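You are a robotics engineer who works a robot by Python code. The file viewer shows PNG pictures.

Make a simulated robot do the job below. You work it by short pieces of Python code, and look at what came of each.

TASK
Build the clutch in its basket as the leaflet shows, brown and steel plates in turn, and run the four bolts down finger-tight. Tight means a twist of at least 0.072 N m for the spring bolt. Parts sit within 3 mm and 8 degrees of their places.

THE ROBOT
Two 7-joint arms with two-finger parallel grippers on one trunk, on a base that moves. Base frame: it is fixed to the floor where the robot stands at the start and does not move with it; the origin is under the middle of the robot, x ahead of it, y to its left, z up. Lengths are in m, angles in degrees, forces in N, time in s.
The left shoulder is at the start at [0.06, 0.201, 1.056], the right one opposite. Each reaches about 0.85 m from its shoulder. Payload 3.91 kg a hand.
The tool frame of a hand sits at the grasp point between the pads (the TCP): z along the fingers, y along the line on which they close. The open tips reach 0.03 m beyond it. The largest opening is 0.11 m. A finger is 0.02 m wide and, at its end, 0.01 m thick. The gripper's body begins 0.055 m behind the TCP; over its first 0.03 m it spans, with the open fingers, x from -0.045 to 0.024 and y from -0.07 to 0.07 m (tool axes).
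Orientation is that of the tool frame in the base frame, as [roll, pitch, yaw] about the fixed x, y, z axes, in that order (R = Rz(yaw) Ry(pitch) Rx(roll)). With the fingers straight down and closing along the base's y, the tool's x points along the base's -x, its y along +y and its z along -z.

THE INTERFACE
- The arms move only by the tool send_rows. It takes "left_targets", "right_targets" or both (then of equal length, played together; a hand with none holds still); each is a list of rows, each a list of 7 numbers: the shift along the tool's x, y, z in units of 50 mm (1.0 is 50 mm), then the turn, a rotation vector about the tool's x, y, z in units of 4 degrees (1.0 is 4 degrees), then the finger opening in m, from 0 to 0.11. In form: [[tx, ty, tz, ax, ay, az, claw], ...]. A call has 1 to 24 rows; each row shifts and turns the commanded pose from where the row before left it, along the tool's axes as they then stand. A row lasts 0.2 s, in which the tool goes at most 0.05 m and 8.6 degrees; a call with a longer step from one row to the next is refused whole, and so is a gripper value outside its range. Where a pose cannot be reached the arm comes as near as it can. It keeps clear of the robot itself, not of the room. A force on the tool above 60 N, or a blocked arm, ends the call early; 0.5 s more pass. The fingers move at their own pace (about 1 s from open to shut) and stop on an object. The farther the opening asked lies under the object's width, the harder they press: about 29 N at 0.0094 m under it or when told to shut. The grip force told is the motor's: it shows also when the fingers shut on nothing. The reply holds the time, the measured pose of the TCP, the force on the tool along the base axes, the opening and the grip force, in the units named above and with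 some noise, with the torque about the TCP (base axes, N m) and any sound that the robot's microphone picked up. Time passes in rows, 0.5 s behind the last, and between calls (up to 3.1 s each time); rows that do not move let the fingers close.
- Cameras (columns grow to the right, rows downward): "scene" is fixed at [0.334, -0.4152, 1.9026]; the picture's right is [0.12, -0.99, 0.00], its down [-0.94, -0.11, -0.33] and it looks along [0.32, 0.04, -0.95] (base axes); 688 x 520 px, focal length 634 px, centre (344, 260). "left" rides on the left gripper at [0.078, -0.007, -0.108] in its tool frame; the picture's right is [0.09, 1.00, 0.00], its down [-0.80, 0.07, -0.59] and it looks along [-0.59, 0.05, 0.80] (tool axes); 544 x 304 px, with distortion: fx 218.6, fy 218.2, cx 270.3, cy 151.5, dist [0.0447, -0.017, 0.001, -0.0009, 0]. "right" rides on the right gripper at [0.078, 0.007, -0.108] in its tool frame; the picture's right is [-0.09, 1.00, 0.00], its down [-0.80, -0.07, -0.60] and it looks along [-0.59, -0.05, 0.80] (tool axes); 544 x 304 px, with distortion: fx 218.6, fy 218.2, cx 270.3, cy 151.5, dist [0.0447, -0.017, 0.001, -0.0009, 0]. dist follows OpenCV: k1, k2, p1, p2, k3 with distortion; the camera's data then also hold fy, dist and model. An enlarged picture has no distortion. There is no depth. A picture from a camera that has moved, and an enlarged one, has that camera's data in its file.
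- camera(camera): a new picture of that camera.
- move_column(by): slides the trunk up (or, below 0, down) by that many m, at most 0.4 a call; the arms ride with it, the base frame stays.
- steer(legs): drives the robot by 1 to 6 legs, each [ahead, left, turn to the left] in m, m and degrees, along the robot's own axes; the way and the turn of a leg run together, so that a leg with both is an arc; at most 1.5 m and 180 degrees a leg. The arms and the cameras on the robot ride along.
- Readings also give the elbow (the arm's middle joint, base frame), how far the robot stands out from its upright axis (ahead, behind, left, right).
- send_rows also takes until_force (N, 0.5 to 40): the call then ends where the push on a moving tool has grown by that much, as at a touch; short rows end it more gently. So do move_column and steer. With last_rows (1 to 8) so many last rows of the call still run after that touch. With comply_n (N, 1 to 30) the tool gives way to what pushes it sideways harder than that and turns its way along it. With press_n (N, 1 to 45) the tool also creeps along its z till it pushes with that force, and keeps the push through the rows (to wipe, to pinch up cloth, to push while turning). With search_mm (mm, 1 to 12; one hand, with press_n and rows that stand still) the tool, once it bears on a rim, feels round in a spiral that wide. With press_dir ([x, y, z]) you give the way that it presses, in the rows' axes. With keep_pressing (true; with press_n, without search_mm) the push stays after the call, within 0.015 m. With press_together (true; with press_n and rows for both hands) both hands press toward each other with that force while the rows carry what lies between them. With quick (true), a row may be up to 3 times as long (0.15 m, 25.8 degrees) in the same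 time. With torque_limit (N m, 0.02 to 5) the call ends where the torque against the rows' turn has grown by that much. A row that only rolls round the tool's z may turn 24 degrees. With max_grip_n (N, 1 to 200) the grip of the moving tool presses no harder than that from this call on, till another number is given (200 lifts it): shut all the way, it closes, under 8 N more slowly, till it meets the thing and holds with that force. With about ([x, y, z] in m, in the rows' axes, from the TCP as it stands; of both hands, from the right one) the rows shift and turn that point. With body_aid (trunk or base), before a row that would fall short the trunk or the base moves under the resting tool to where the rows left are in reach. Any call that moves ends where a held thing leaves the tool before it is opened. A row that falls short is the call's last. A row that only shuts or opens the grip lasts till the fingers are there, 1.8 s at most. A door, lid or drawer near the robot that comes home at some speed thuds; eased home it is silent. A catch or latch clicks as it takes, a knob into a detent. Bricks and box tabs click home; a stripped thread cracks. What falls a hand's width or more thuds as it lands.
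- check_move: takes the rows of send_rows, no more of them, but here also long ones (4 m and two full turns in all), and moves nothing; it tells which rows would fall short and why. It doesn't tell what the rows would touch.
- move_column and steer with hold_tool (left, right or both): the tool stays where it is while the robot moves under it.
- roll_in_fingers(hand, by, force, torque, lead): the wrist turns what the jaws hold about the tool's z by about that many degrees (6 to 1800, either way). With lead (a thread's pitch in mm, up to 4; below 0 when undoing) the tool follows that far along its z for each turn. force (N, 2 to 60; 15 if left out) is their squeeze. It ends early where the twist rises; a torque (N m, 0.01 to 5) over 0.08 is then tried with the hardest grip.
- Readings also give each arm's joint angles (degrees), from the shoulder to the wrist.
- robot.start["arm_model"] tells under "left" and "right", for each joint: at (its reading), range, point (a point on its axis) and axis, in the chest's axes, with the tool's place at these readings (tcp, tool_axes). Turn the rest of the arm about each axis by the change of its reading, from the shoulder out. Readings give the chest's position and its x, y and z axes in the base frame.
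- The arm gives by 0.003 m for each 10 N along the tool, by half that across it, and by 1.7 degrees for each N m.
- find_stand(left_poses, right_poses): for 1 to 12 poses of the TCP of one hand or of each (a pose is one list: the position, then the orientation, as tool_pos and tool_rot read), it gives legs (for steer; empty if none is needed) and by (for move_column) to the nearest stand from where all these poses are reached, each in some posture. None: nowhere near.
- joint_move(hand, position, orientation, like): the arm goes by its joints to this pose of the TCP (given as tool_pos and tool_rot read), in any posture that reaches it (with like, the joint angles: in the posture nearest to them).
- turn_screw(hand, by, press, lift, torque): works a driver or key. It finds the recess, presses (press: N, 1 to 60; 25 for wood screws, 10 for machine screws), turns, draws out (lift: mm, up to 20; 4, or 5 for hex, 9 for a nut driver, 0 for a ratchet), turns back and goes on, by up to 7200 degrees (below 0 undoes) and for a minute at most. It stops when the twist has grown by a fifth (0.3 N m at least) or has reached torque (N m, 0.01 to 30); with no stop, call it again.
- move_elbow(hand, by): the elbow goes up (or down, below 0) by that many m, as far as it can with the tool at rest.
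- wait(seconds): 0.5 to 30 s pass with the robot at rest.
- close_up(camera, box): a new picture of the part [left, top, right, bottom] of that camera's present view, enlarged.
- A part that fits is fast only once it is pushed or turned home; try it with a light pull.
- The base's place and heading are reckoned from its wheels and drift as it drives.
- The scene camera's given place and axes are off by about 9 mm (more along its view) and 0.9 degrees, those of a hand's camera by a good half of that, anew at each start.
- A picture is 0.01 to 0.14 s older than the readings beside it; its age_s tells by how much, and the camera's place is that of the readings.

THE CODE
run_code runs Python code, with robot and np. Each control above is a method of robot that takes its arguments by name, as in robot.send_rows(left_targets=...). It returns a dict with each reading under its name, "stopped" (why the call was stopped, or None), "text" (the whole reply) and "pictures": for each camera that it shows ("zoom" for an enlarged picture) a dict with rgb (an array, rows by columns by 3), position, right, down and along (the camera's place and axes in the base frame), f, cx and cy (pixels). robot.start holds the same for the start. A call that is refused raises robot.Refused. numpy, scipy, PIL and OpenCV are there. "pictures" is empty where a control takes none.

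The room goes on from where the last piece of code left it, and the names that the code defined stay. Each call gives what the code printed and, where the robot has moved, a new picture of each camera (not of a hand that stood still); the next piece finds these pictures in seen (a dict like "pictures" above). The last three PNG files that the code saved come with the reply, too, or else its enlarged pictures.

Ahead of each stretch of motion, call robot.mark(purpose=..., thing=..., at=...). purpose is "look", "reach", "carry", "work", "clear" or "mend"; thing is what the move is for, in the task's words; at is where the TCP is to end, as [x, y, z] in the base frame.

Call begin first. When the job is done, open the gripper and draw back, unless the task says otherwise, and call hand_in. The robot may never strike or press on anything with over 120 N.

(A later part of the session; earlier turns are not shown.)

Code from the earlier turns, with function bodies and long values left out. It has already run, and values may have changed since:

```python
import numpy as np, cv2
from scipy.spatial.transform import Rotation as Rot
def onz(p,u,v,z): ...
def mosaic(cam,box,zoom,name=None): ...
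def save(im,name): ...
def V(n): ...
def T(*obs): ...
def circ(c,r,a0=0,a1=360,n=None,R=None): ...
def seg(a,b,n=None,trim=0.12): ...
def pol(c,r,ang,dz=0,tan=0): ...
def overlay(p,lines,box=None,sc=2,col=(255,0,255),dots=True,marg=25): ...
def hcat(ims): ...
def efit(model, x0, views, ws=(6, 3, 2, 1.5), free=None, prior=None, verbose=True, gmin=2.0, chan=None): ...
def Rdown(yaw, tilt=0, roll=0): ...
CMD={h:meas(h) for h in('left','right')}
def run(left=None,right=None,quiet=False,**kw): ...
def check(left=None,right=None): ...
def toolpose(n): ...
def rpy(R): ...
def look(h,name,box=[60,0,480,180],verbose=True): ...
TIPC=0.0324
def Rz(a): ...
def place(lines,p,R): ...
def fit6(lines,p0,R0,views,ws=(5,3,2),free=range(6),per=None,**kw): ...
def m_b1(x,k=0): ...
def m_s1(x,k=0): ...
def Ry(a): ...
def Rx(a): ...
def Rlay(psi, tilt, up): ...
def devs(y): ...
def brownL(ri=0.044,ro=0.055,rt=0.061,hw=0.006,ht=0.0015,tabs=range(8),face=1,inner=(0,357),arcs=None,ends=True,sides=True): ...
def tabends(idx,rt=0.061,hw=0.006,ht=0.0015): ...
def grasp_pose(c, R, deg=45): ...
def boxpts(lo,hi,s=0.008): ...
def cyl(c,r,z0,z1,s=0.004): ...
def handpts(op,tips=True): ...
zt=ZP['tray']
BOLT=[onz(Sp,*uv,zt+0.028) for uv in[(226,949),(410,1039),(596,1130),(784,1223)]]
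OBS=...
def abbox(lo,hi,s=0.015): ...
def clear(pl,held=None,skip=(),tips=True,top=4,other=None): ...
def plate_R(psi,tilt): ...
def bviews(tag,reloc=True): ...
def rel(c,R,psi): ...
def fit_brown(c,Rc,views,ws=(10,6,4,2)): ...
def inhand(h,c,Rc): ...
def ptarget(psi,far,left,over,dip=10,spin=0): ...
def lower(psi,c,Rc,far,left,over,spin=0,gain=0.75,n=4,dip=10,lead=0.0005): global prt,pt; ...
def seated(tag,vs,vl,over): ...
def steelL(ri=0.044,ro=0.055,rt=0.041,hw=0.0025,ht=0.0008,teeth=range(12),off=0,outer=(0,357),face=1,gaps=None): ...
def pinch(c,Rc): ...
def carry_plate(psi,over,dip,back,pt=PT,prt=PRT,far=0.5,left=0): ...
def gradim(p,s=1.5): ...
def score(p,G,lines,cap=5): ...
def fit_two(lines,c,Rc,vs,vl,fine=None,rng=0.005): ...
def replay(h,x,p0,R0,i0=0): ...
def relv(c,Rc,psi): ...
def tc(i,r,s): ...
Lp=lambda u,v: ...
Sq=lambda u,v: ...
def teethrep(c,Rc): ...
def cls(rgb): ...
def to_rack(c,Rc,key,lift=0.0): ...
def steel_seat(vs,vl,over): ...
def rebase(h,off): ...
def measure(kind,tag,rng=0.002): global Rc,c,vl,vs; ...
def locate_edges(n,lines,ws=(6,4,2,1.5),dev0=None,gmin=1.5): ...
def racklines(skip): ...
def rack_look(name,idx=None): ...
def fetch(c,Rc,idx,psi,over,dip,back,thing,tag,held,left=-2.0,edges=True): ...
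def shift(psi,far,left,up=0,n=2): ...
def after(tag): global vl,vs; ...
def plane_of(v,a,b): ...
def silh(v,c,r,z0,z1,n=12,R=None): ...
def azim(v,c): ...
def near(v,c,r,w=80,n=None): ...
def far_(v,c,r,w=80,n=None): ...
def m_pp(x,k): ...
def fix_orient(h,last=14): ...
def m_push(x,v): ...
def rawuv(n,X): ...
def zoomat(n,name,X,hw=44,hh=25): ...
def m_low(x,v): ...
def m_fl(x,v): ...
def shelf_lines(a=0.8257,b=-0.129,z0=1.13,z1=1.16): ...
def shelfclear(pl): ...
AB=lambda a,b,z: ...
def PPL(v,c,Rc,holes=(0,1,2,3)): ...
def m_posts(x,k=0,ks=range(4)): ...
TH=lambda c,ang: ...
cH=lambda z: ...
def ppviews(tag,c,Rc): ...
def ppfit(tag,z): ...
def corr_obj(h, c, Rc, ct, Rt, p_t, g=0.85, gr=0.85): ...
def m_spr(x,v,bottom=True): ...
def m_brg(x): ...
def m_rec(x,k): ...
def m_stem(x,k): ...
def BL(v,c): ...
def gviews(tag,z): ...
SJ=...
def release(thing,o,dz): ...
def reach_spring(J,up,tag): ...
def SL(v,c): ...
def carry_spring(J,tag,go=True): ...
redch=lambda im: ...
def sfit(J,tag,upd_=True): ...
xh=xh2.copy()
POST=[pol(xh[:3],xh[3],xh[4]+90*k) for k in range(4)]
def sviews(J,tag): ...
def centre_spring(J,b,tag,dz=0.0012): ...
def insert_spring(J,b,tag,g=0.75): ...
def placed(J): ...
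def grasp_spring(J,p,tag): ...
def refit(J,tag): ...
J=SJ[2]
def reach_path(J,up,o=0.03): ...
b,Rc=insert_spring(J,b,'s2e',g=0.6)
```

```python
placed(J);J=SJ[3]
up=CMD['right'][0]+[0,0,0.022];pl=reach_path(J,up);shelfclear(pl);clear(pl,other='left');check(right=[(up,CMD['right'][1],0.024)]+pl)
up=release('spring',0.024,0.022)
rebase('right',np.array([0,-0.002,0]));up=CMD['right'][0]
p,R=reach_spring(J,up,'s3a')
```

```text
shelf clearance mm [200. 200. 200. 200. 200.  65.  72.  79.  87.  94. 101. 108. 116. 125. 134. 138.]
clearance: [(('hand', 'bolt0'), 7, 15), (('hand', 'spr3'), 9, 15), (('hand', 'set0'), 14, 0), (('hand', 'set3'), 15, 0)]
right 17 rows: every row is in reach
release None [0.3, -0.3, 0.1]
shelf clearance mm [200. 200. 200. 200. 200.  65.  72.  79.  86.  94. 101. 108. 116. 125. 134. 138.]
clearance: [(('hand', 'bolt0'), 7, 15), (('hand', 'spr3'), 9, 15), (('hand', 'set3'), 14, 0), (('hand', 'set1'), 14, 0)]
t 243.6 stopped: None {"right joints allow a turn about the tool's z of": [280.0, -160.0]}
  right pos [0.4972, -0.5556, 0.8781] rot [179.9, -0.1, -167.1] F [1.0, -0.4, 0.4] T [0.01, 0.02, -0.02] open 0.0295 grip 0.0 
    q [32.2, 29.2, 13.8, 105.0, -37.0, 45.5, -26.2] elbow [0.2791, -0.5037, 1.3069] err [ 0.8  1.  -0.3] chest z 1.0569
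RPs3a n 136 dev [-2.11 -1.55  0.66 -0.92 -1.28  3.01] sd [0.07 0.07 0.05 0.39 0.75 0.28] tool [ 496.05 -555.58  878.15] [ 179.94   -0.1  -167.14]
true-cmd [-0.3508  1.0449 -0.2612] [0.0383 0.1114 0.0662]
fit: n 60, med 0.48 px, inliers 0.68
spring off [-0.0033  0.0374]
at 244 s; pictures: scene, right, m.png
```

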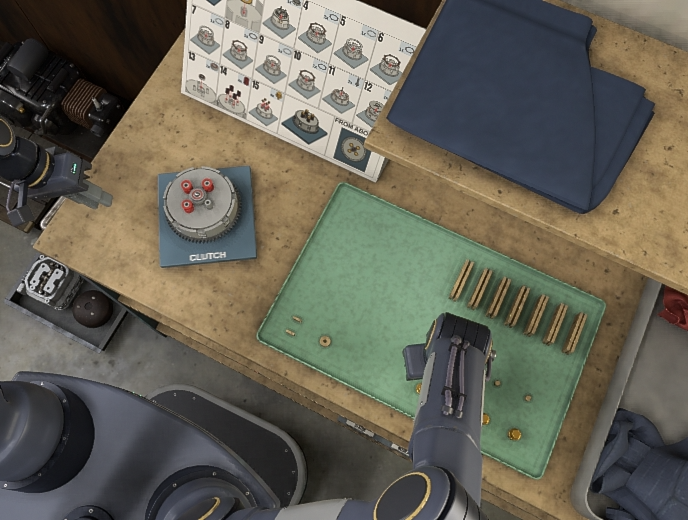

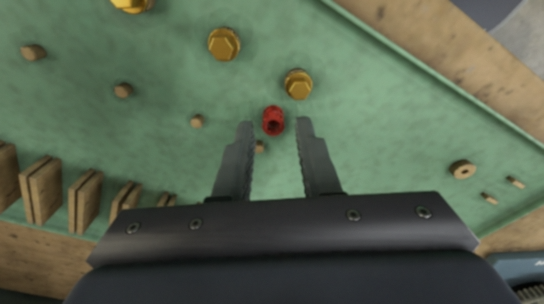

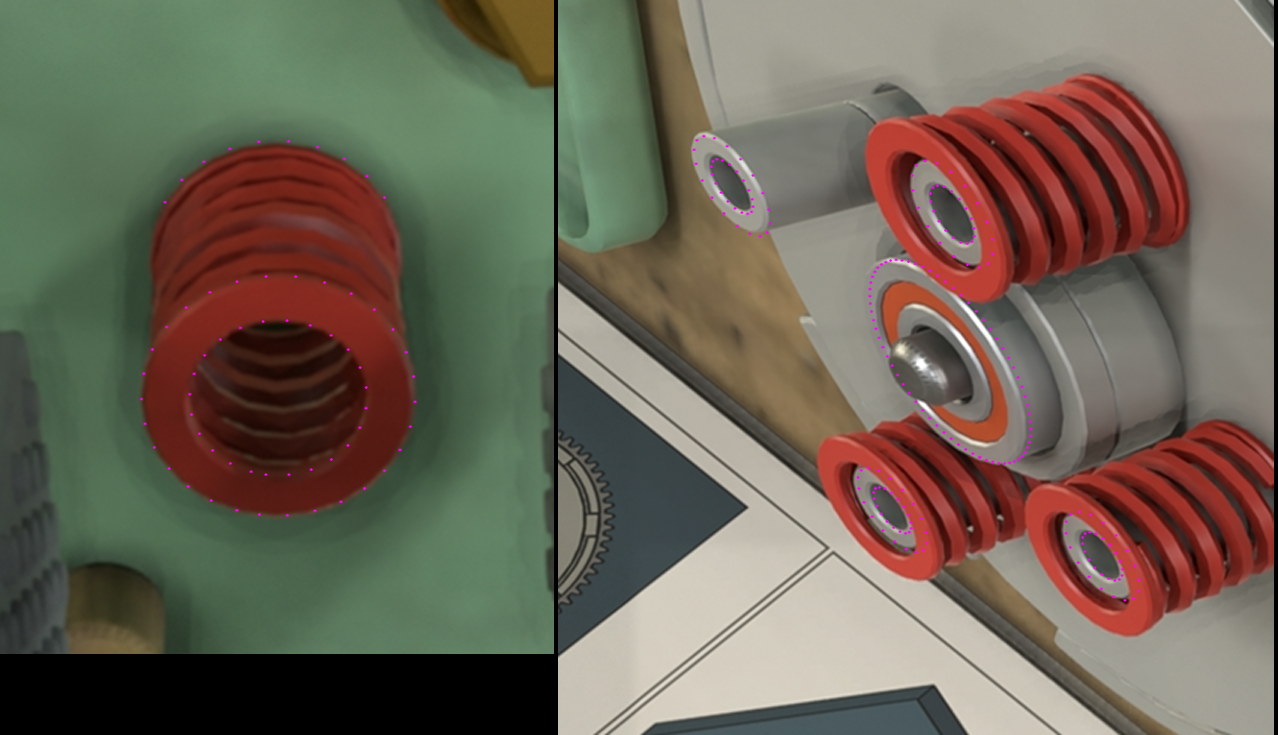

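```python
for i in(0,1): zoomat('RPs3a','Rbolt%d'%i,[BOLT[i][0],BOLT[i][1],zt+0.018],44,28)
def hubfit(tag,ks,left=None):
    global xh,POST
    mosaic('scene',[160,160,245,240],6,'Sh'+tag);vs=[V('Sh'+tag)]+([V(left)] if left else [])
    mp=lambda x,k:[circ(pol(x[:3],x[3],x[4]+90*i),x[6],0,340,18) for i in ks]
    x=efit(mp,xh,vs,ws=(4,2,1.5),free=[0,1,4]);print('hub moved',(x[:2]-xh[:2])*1e3,x[4]-xh[4]);xh=x;POST=[pol(xh[:3],xh[3],xh[4]+90*k) for k in range(4)]
    return overlay(vs[0],mp(x,0),sc=2.5,marg=40)
im=hubfit('s3',range(4),'Ls3a')
p,R=grasp_spring(J,p,'s3b')
save(hcat([im,V('Rbolt0')['rgb'],V('Rbolt1')['rgb']]),'m2')
```

```text
fit: n 144, med 0.33 px, inliers 0.91
hub moved [-0.0912 -0.291 ] -0.5015349377194269
t 246.2 stopped: None {'left_mean force': [0.14, 0.01, -0.22], 'right_mean force': [0.39, -0.61, 2.05], "right joints allow a turn about the tool's z of": [280.0, -160.0]}
  right pos [0.4959, -0.5551, 0.8655] rot [179.9, 0.1, -167.2] F [0.1, -0.7, 1.1] T [-0.03, 0.0, 0.0] open 0.0159 grip 20.5 
    q [32.4, 30.7, 13.0, 105.2, -37.9, 43.5, -25.8] elbow [0.2845, -0.5088, 1.2954] err [-0.5  1.5  0.1] chest z 1.0569
RPs3b n 106 dev [-1.49 -0.49 -0.64  1.58 -0.94 -0.22] sd [0.07 0.08 0.06 0.48 0.92 0.34] tool [ 495.39 -555.73  865.53] [ 179.93    0.18 -167.15]
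true-cmd [-1.0047  0.8619  0.1176] grip depth 7.382176685225894
fit: n 62, med 0.83 px, inliers 0.47
upright [-0.4692  0.9495  0.0013]
fit: n 69, med 0.36 px, inliers 0.72
free tilt [-0.5982  0.9402  0.0013] [ 0.5196 -1.3905 -0.0063]
in hand [-0.3359 -0.0458 25.0174]
at 246 s; pictures: scene, right, m.png, m2.png
```

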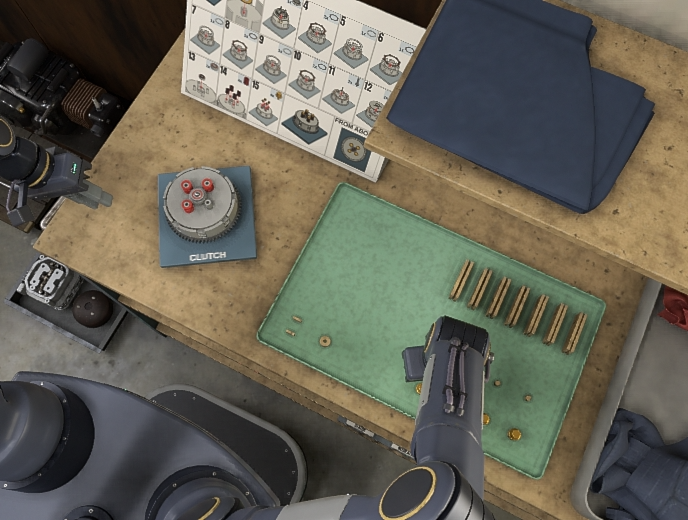

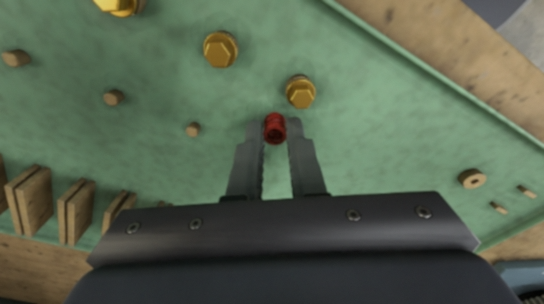

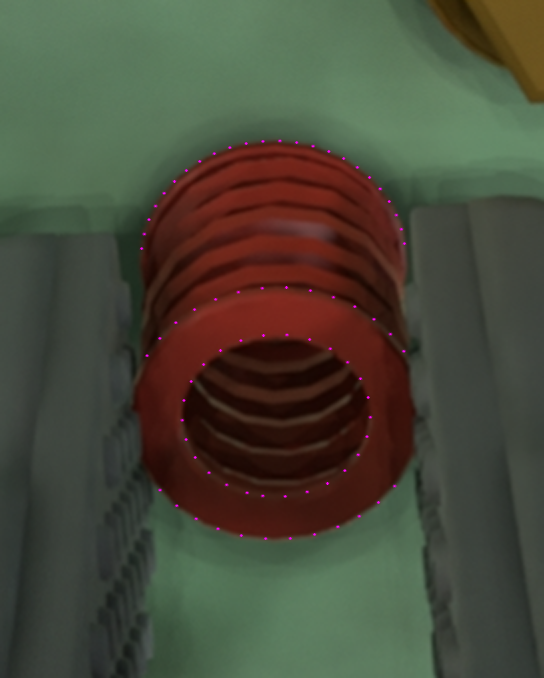

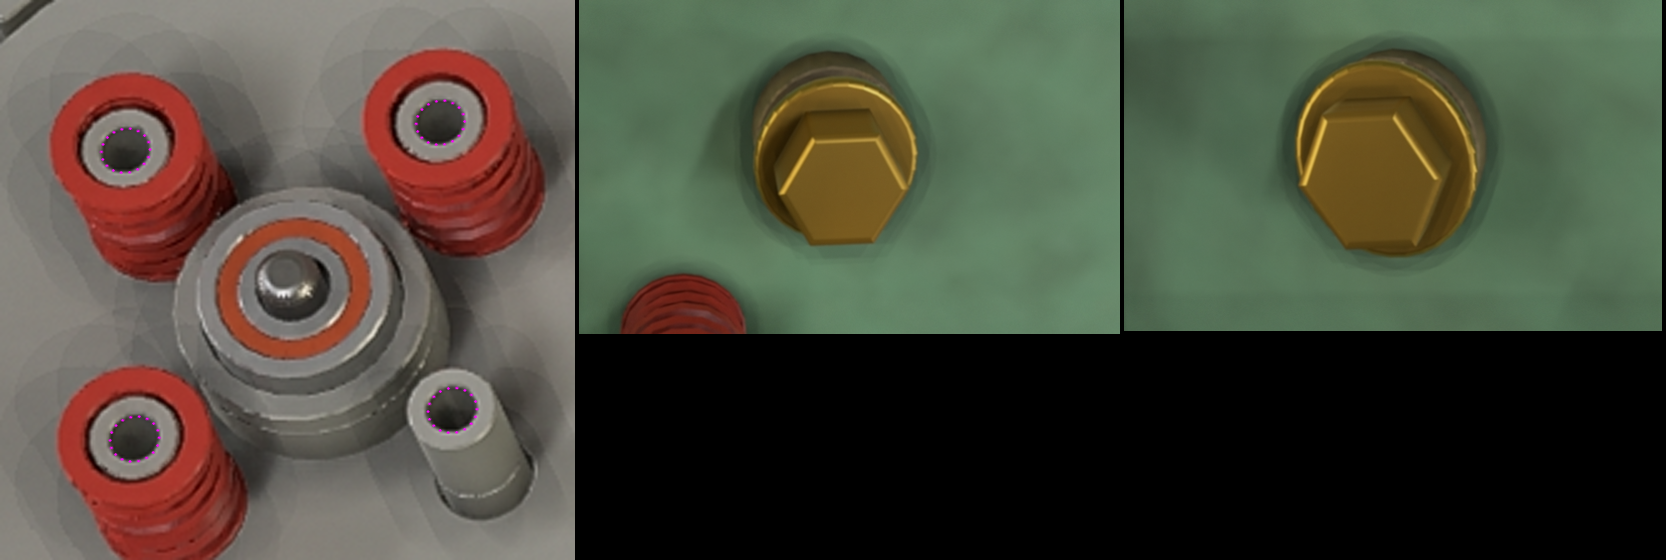

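```python
pl=carry_spring(J,'s3c',go=False);check(right=pl)
rebase('right',np.array([0,0.0012,0]))
b,Rc=carry_spring(J,'s3c');b2,Rc2=sfit(J,'s3c',upd_=False)
```

```text
clearance: [(('held', 'posts'), 6, 15), (('hand', 'bolt0'), 7, 0), (('held', 'brg2'), 10, 15), (('held', 'pp2'), 13, 15), (('held', 'push'), 14, 15), (('held', 'bolt0'), 16, 0)]
shelf clearance mm [140. 130. 123. 115. 108. 101.  93.  86.  78.  71.  64. 200. 200. 200. 200. 200.]
right 16 rows: every row is in reach
clearance: [(('held', 'posts'), 6, 15), (('hand', 'bolt0'), 7, 0), (('held', 'brg2'), 10, 15), (('held', 'pp2'), 13, 15), (('held', 'push'), 14, 15), (('held', 'bolt0'), 15, 0)]
shelf clearance mm [140. 130. 123. 116. 108. 101.  93.  86.  79.  71.  64. 200. 200. 200. 200. 200.]
t 250.0 stopped: None {"right joints allow a turn about the tool's z of": [240.0, -160.0]}
  right pos [0.7235, -0.1514, 0.9605] rot [179.9, -0.1, -122.0] F [0.0, -0.2, 0.1] T [0.0, -0.03, -0.01] open 0.0159 grip 20.7 
    q [-20.7, 60.8, 28.3, 67.0, -41.8, 75.1, -20.6] elbow [0.4811, -0.3355, 1.2462] err [0.8 0.9 0.1] chest z 1.0566
bottom by tool [0.9153 1.3097 4.9186] axis [-0.5625 -1.0954] F [0.0, -0.2, 0.1]
along ray -0.20831492744612543
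fit: n 98, med 0.35 px, inliers 0.83
bottom by fit [0.9649 1.1867 5.1404] axis [-0.7151 -0.716 ] in-hand change [-0.0042  0.0057 -0.2233]
at 250 s; pictures: scene, right, m.png
```

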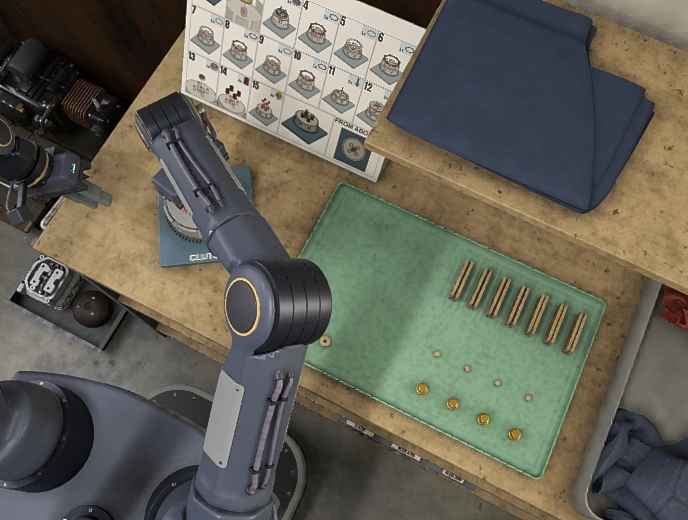

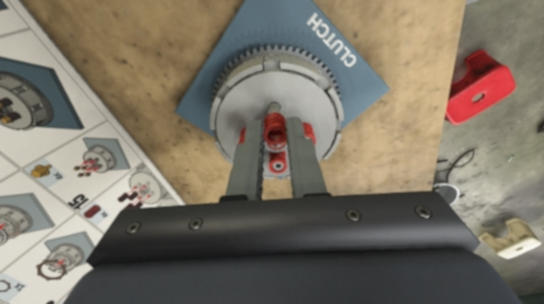

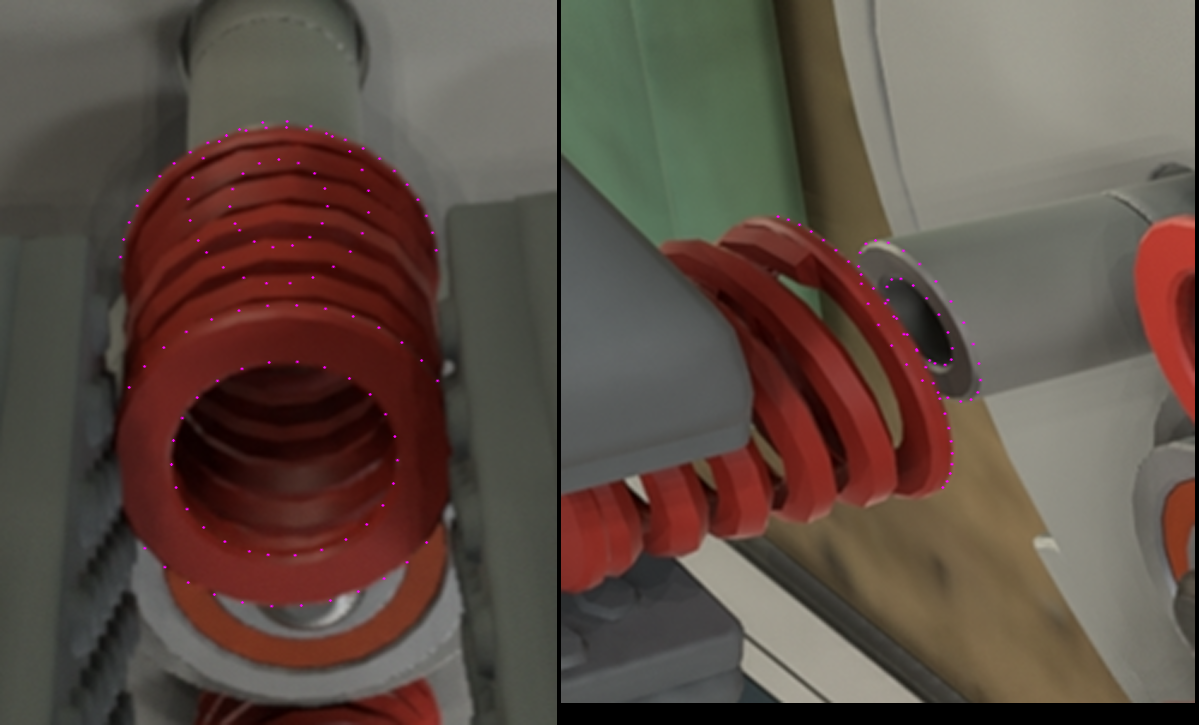

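```python
b,Rc=sfit(J,'s3c');b,Rc=centre_spring(J,POST[2]+(b-POST[2])*[0.85,0.85,1],'s3d',dz=0.0013)
```

```text
along ray -0.20831492744612543
fit: n 98, med 0.35 px, inliers 0.83
bottom by fit [0.9649 1.1867 5.1404] axis [-0.7151 -0.716 ] in-hand change [-0.0042  0.0057 -0.2233]
bottom by tool [-1.2526 -1.3269  2.1409] axis [-0.7625 -0.7139] F [-0.2, -1.2, 0.1]
at 251 s; pictures: scene, right, m.png
```

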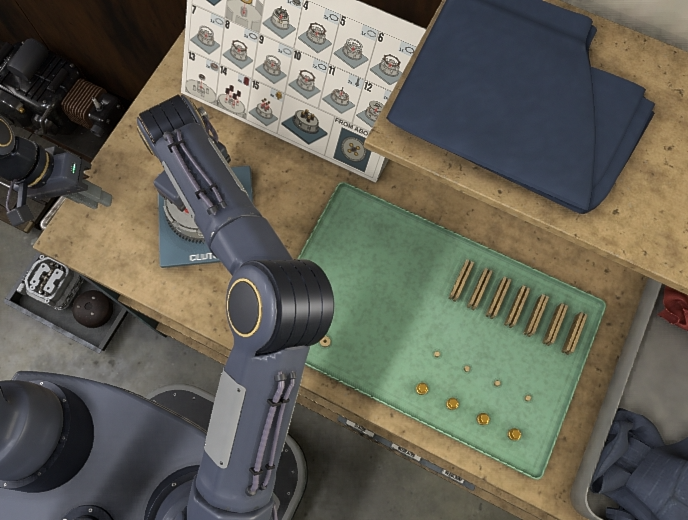

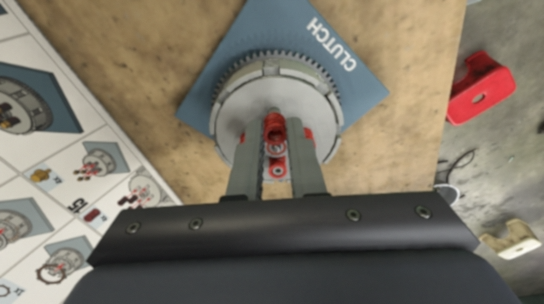

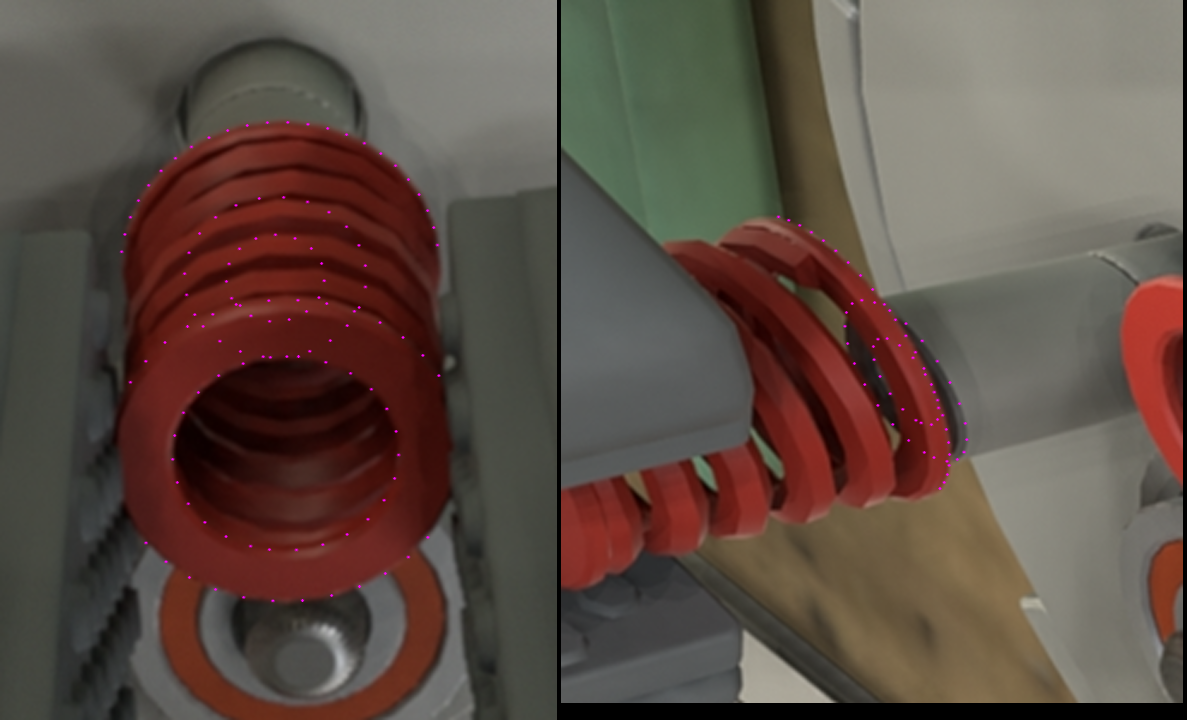

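```python
b,Rc=centre_spring(J,POST[2]+(b-POST[2])*[0.85,0.85,1],'s3d2',dz=0.0013)
```

```text
bottom by tool [ 0.2904 -0.2648  1.3119] axis [-0.7144 -0.6961] F [-0.8, 0.2, -0.5]
at 252 s; pictures: scene, m.png
```

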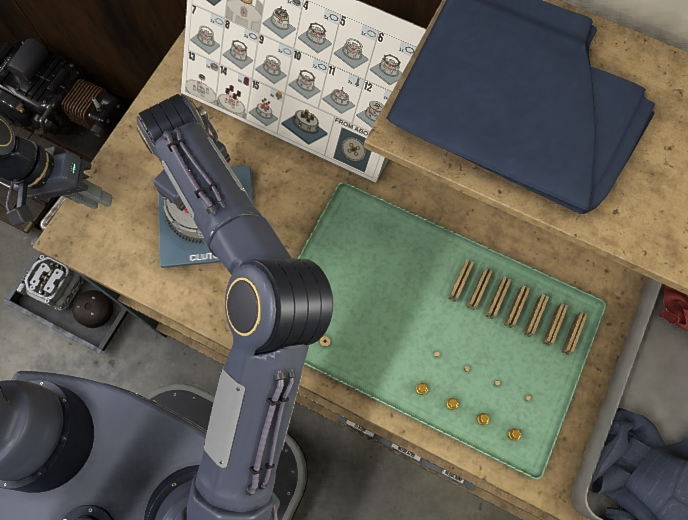

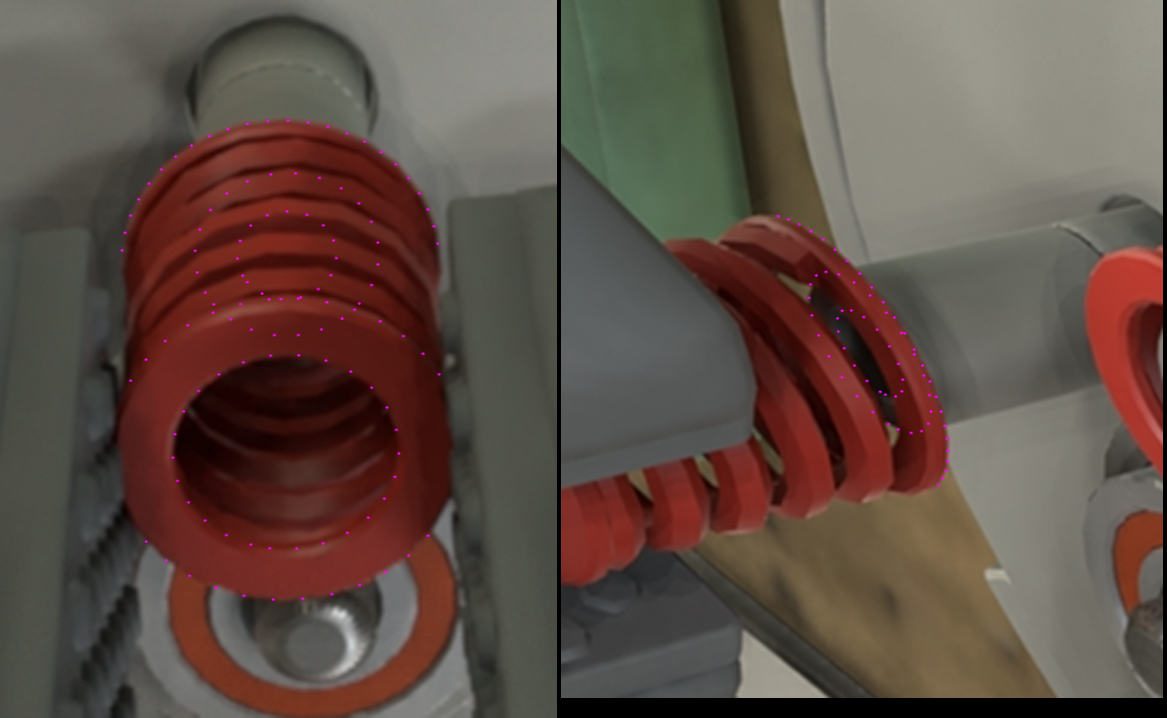

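```python
b,Rc=insert_spring(J,b,'s3e',g=0.7)
```

```text
t 254.5 stopped: stopped in row 8 (right hand): the force on the tool changed by as much as was asked; the commanded pose now lies on the row's line, as far along as the tool got {"right joints allow a turn about the tool's z of": [240.0, -160.0], 'stopped in row 8 (right hand)': "the force on the tool changed by as much as was asked; the commanded pose now lies on the row's line, as far along as the tool got"}
  right pos [0.7247, -0.152, 0.9375] rot [179.9, -0.1, -122.0] F [-1.6, -0.1, 0.0] T [0.0, 0.03, -0.02] open 0.0159 grip 20.7 
    q [-20.2, 62.4, 27.3, 68.2, -42.6, 72.2, -20.2] elbow [0.4861, -0.3322, 1.2388] err [0. 0. 0.] chest z 1.0566
bottom by tool [  1.3199   0.0923 -18.2862] axis [-0.6823 -0.6531] F [-1.6, -0.1, 0.0]
bottom over plate 0.7193712113365835
at 254 s; pictures: scene, right, m.png
```

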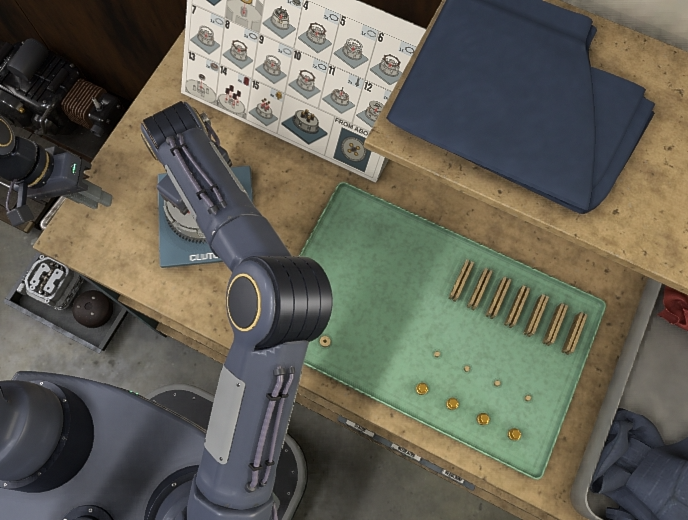

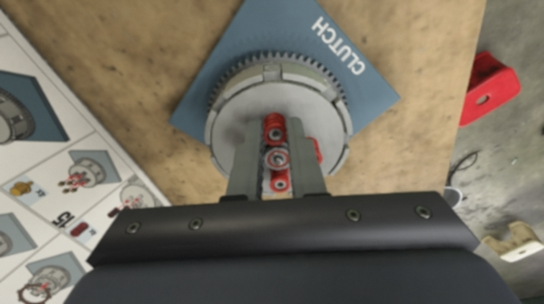

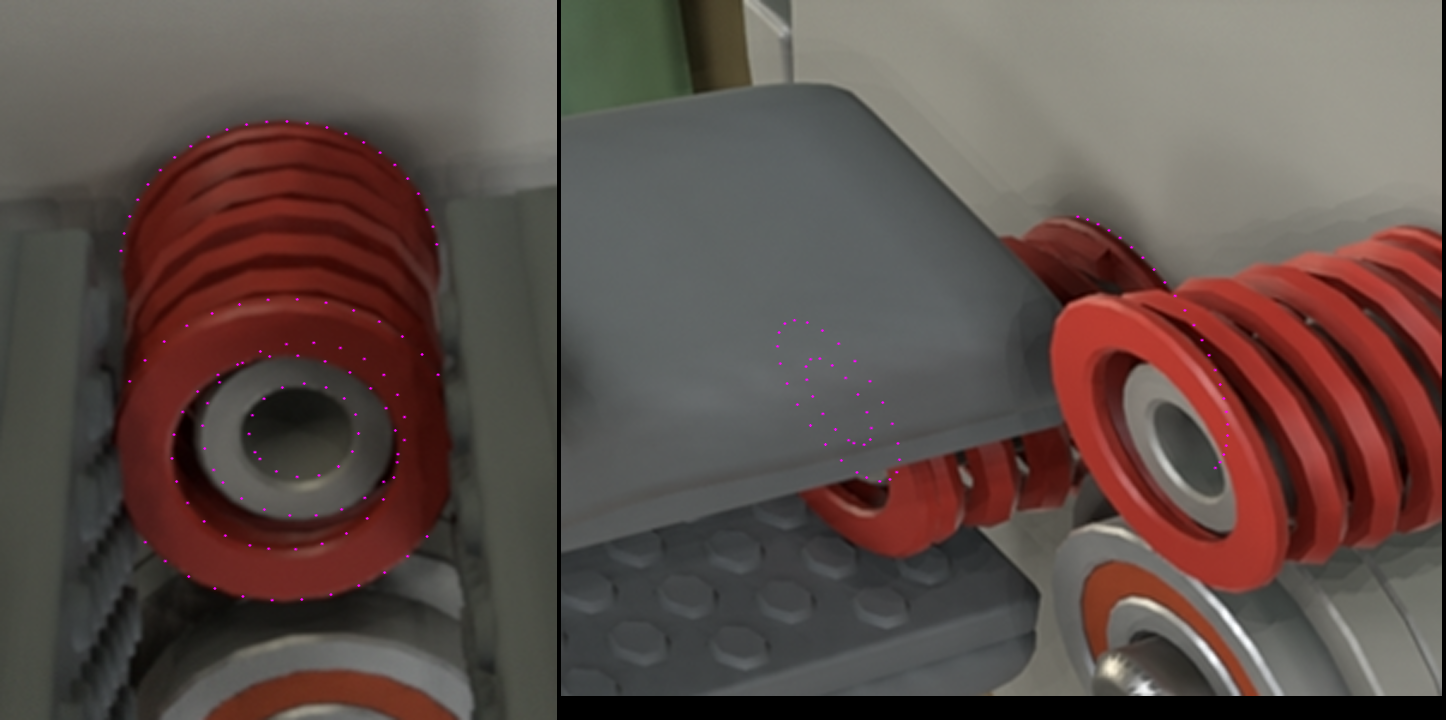

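```python
placed(J)
def hexl(c,af,ang,ks=range(6),n=6):
    rc=af/np.sqrt(3);return [seg(pol(c,rc,ang-30+60*i),pol(c,rc,ang+30+60*i),n,0.2) for i in ks]
X0,e=T(('Ssb',227,587),('Rbolt0',842-579,190));X1,e1=T(('Ssb',412,678),('Rbolt1',1370-1124,180));print(X0,e,X1,e1,(X0[2]-zt)*1e3,(X1[2]-zt)*1e3)
XB=[];ims=[]
for i,names in enumerate([['Ssb','Rbolt0'],['Ssb','Rbolt1'],['Ssb'],['Ssb']]):
    vs=[V(n) for n in names]
    mb=lambda x,k:hexl(x[:3],x[3],x[4])+[near(vs[k],[x[0],x[1],x[5]],x[6],75,20)]
    if i<2: x=np.r_[[X0,X1][i],0.0125,11.,X0[2]-0.011,0.0098];fr=None
    else: x=XB[0].copy();x[:2]=onz(vs[0],*[(598,770),(787,862)][i-2],x[2])[:2];fr=[0,1,4]
    x=efit(mb,x,vs,ws=(6,3,2),free=fr);XB.append(x);print(i,np.round(x[:2],5),'top',(x[2]-zt)*1e3,'AF',x[3]*1e3,'ang',x[4],'flange',(x[5]-zt)*1e3,x[6]*1e3)
    ims+=[overlay(w,mb(x,k),sc=(3,1.6)[k],marg=15) for k,w in enumerate(vs)]
w=V('R17');x=XB[0];im2=overlay(w,hexl(x[:3],x[3],x[4])+[circ([x[0],x[1],x[5]],x[6]),circ([x[0],x[1],zt],0.009)],sc=4,marg=20)
a=hcat(ims);save(np.vstack([a,np.pad(im2,((0,0),(0,a.shape[1]-im2.shape[1]),(0,0)))]),'m')
```

```text
[ 0.4662 -0.5431  0.8423] [0.0, 0.0] [ 0.4477 -0.5955  0.8404] [0.0, 0.0] 21.4645327868187 19.607662800445237
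fit: n 93, med 0.32 px, inliers 0.80
0 [ 0.4662 -0.543 ] top 22.44788180681867 AF 12.212547999980748 ang 10.912402850596518 flange 6.336894552730454 8.74830633311221
fit: n 100, med 0.35 px, inliers 0.90
1 [ 0.4474 -0.5948] top 23.10973008784334 AF 12.18908032612419 ang 10.356056685257528 flange 14.360661803059948 9.403335616434894
fit: n 52, med 0.39 px, inliers 0.71
2 [ 0.4288 -0.6467] top 22.44788180681867 AF 12.212547999980748 ang 10.787067747391436 flange 6.336894552730454 8.74830633311221
fit: n 54, med 0.36 px, inliers 0.85
3 [ 0.41   -0.6987] top 22.44788180681867 AF 12.212547999980748 ang 10.459660880987427 flange 6.336894552730454 8.74830633311221
at 254 s; pictures: m.png
```

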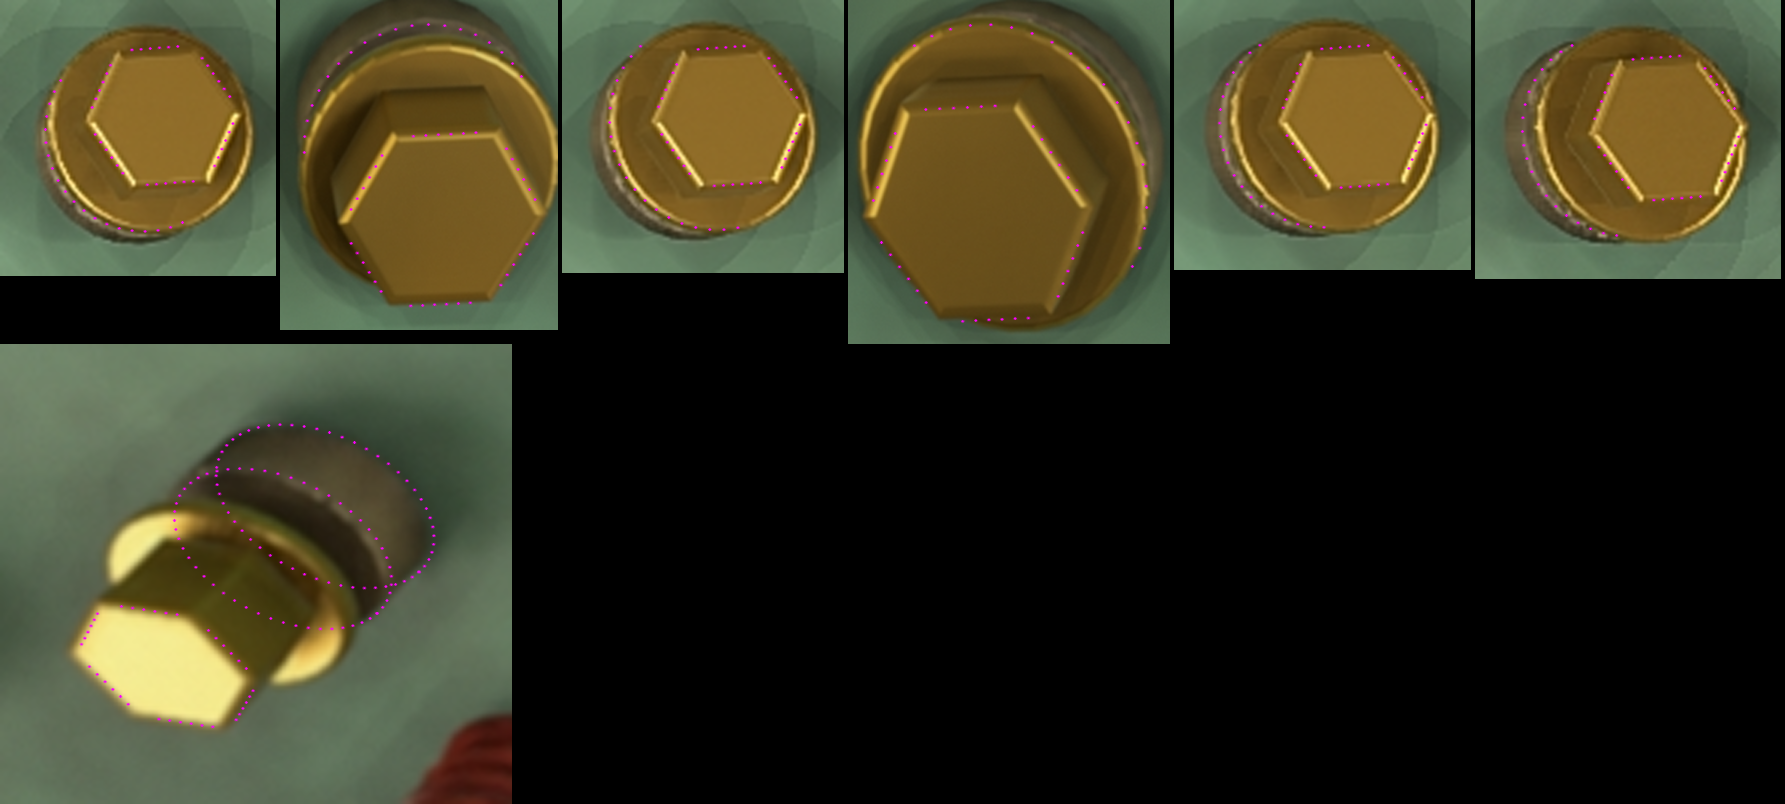

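```python
vs=[V(n) for n in('Ssb','Rbolt0','R17')]
mb=lambda x,k:hexl(x[:3],x[3],x[4])+[near(vs[k],[x[0],x[1],x[5]],x[6],75,20) if k<2 else far_(vs[k],[x[0],x[1],x[5]],x[6],75,20)[[0,1,2,3,16,17,18,19]]]
x=XB[0].copy();x[5]=zt+0.0137;x[6]=0.0093
x=efit(mb,x,vs,ws=(4,3,2));print(x[:2],'top',(x[2]-zt)*1e3,'AF',x[3]*1e3,'ang',x[4],'flange',(x[5]-zt)*1e3,x[6]*1e3);XB[0]=x
ims=[overlay(w,mb(x,k),sc=(3,1.6,4)[k],marg=25) for k,w in enumerate(vs)]
for i in(1,2,3):
    vs=[V('Ssb')];y=XB[0].copy();y[:2]=XB[i][:2];y=efit(mb,y,vs,ws=(3,2),free=[0,1,4]);XB[i]=y;print(y[:2],y[4]);ims.append(overlay(vs[0],mb(y,0),sc=3,marg=10))
save(hcat(ims),'m')
for i in range(4): OBS['bolt%d'%i]=np.vstack([circ([XB[i][0],XB[i][1],z],0.0095 if z<zt+0.0145 else 0.007,0,360,24) for z in np.linspace(zt,XB[0][2],9)])
CMD['left']=(toolpose('LPs3e')[0],CMD['left'][1])
for k in range(4):
    for yr in((100,260),(0,360)):
        print(k,yr,end=' ');clear([(POST[k]+[0,0,0.004+TIPC],Rdown(y),0.022) for y in np.arange(*yr,10)],other='left',skip=['set%d'%k,'posts'],top=4)
```

```text
fit: n 140, med 0.36 px, inliers 0.83
[ 0.4661 -0.5431] top 22.63384813616398 AF 12.18877578085778 ang 10.826837792311927 flange 13.51225299183001 9.342794989682922
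fit: n 49, med 0.27 px, inliers 0.96
[ 0.4475 -0.5949] 10.067858422271847
fit: n 51, med 0.29 px, inliers 0.88
[ 0.4288 -0.6468] 10.939200421228962
fit: n 55, med 0.28 px, inliers 0.93
[ 0.4101 -0.6987] 10.629867253099823
0 (100, 260) clearance: [(('hand', 'set3'), 4, 7), (('hand', 'set1'), 4, 3), (('hand', 'push'), 5, 6), (('hand', 'brg2'), 7, 6)]
0 (0, 360) clearance: [(('hand', 'set3'), 4, 17), (('hand', 'set1'), 4, 13), (('hand', 'push'), 5, 16), (('hand', 'brg2'), 7, 16)]
1 (100, 260) clearance: [(('hand', 'set0'), 4, 3), (('hand', 'set2'), 4, 7), (('hand', 'push'), 5, 13), (('hand', 'brg2'), 7, 11)]
1 (0, 360) clearance: [(('hand', 'set0'), 4, 13), (('hand', 'set2'), 4, 35), (('hand', 'push'), 5, 5), (('hand', 'brg2'), 7, 3)]
2 (100, 260) clearance: [(('hand', 'set1'), 4, 12), (('hand', 'set3'), 5, 3), (('hand', 'push'), 5, 3), (('hand', 'brg2'), 7, 9)]
2 (0, 360) clearance: [(('hand', 'set1'), 4, 4), (('hand', 'set3'), 5, 13), (('hand', 'push'), 5, 13), (('hand', 'brg2'), 7, 1)]
3 (100, 260) clearance: [(('hand', 'set2'), 4, 3), (('hand', 'set0'), 5, 12), (('hand', 'push'), 5, 12), (('hand', 'brg2'), 7, 15)]
3 (0, 360) clearance: [(('hand', 'set2'), 4, 13), (('hand', 'set0'), 5, 22), (('hand', 'push'), 5, 9), (('hand', 'brg2'), 7, 9)]
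at 254 s; pictures: m.png
```

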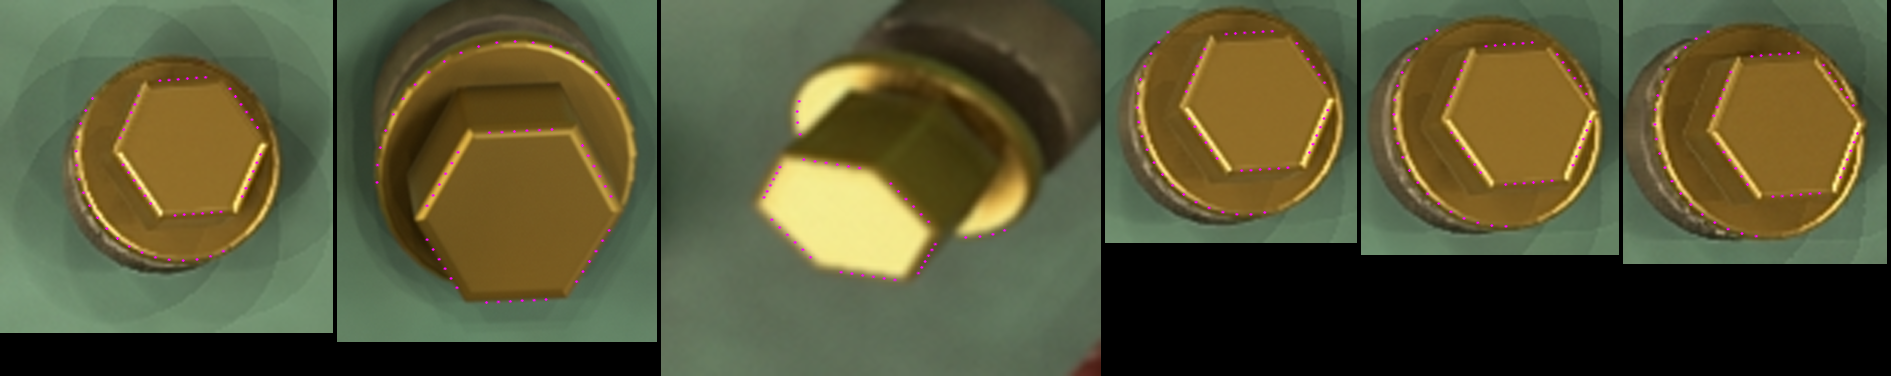

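```python
keep=[k for k in OBS if k not in('leaflet','shelf')]
for k in range(4):
    for yr in((100,260),(0,360)):
        print(k,yr,end=' ');clear([(POST[k]+[0,0,0.004+TIPC],Rdown(y),0.022) for y in np.arange(*yr,10)],other='left',skip=keep,top=2)
BJ=[dict(i=i,k=k) for i,k in zip(range(4),(2,0,3,1))]
for B in BJ:
    x=XB[B['i']];B['Rp']=B['Rq']=Rdown(220.7);B['g']=np.array([x[0],x[1],x[5]+0.0022+TIPC]);B['h']=B['g']+[0,0,0.0125]
def BL2(v,c,ang):
    a=azim(v,c);return hexl([0,0,0],XB[0][3]-0.0003,ang)+[circ([0,0,XB[0][5]-XB[0][2]],XB[0][6],a-75,a+75,20)]
def reach_bolt(B,up,tag):
    pl=reach_path(B,up,o=0.024);shelfclear(pl);clear(pl,other='left',top=4)
    robot.mark(purpose='reach',thing='bolt',at=[float(x) for x in B['g']])
    r=run(right=pl)
    p,R=look('right','RP'+tag);print('true-cmd',(p-CMD['right'][0])*1e3,np.degrees(Rot.from_matrix(R@CMD['right'][1].T).as_rotvec()))
    s=XB[B['i']];v=zoomat('RP'+tag,'R'+tag,[s[:3],[s[0],s[1],zt]],44,25);L=BL2(v,s[:3],s[4])
    c,Rc=fit6(L,s[:3],np.eye(3),[v],ws=(6,3,2),free=[0,1,3,4,5]);print('bolt off',(c-s[:3])*1e3,rpy(Rc));B.update(c=c,L=L,Rc=Rc)
    look('left','LP'+tag,box=[0,0,480,150],verbose=False);vl=zoomat('LP'+tag,'L'+tag,np.vstack([circ(cH(0.925),0.036),circ(cH(0.892),0.036)]),8,8)
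    save(hcat([overlay(v,place(L,c,Rc),sc=2,marg=70),overlay(vl,m_posts(xh),sc=1.5,marg=110)]),'m');return p,R
B=BJ[0];up=CMD['right'][0]+[0,0,0.022];check(right=[(up,CMD['right'][1],0.024)]+reach_path(B,up))
up=release('spring',0.024,0.022)
rebase('right',np.array([0,-0.001,0]));up=CMD['right'][0]
p,R=reach_bolt(B,up,'b0a')
```

```text
0 (100, 260) clearance: [(('hand', 'other'), 32, 1)]
0 (0, 360) clearance: [(('hand', 'other'), 32, 11)]
1 (100, 260) clearance: [(('hand', 'other'), 36, 1)]
1 (0, 360) clearance: [(('hand', 'other'), 36, 11)]
2 (100, 260) clearance: []
2 (0, 360) clearance: []
3 (100, 260) clearance: []
3 (0, 360) clearance: []
right 16 rows: every row is in reach
release None [0.5, 0.1, -0.1]
shelf clearance mm [200. 200. 200. 200.  75.  84.  93. 103. 112. 122. 131. 141. 152. 162. 167.]
clearance: [(('hand', 'bolt0'), 8, 14), (('hand', 'set2'), 16, 0), (('hand', 'posts'), 18, 0), (('hand', 'set1'), 26, 0)]
t 260.0 stopped: None {"right joints allow a turn about the tool's z of": [310.0, -130.0]}
  right pos [0.4661, -0.5446, 0.8829] rot [179.8, 0.0, -139.2] F [0.0, -0.3, -0.4] T [-0.01, 0.0, 0.01] open 0.0238 grip 0.0 
    q [38.2, 25.3, 18.3, 111.3, -39.3, 43.8, -53.3] elbow [0.2532, -0.4971, 1.3133] err [-0.  -1.5  1.4] chest z 1.0559
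RPb0a n 90 dev [-1.93 -1.15 -0.14  0.26  0.83  0.94] sd [0.1  0.12 0.16 0.87 0.94 0.57] tool [ 464.95 -545.72  881.47] [ 179.86    0.07 -139.09]
true-cmd [-1.1892 -2.619   0.0187] [0.1559 0.036  0.2052]
fit: n 54, med 0.37 px, inliers 0.76
bolt off [ 0.2491 -0.0756  0.    ] [ 2.7279  0.645  -0.2717]
at 260 s; pictures: scene, right, m.png
```

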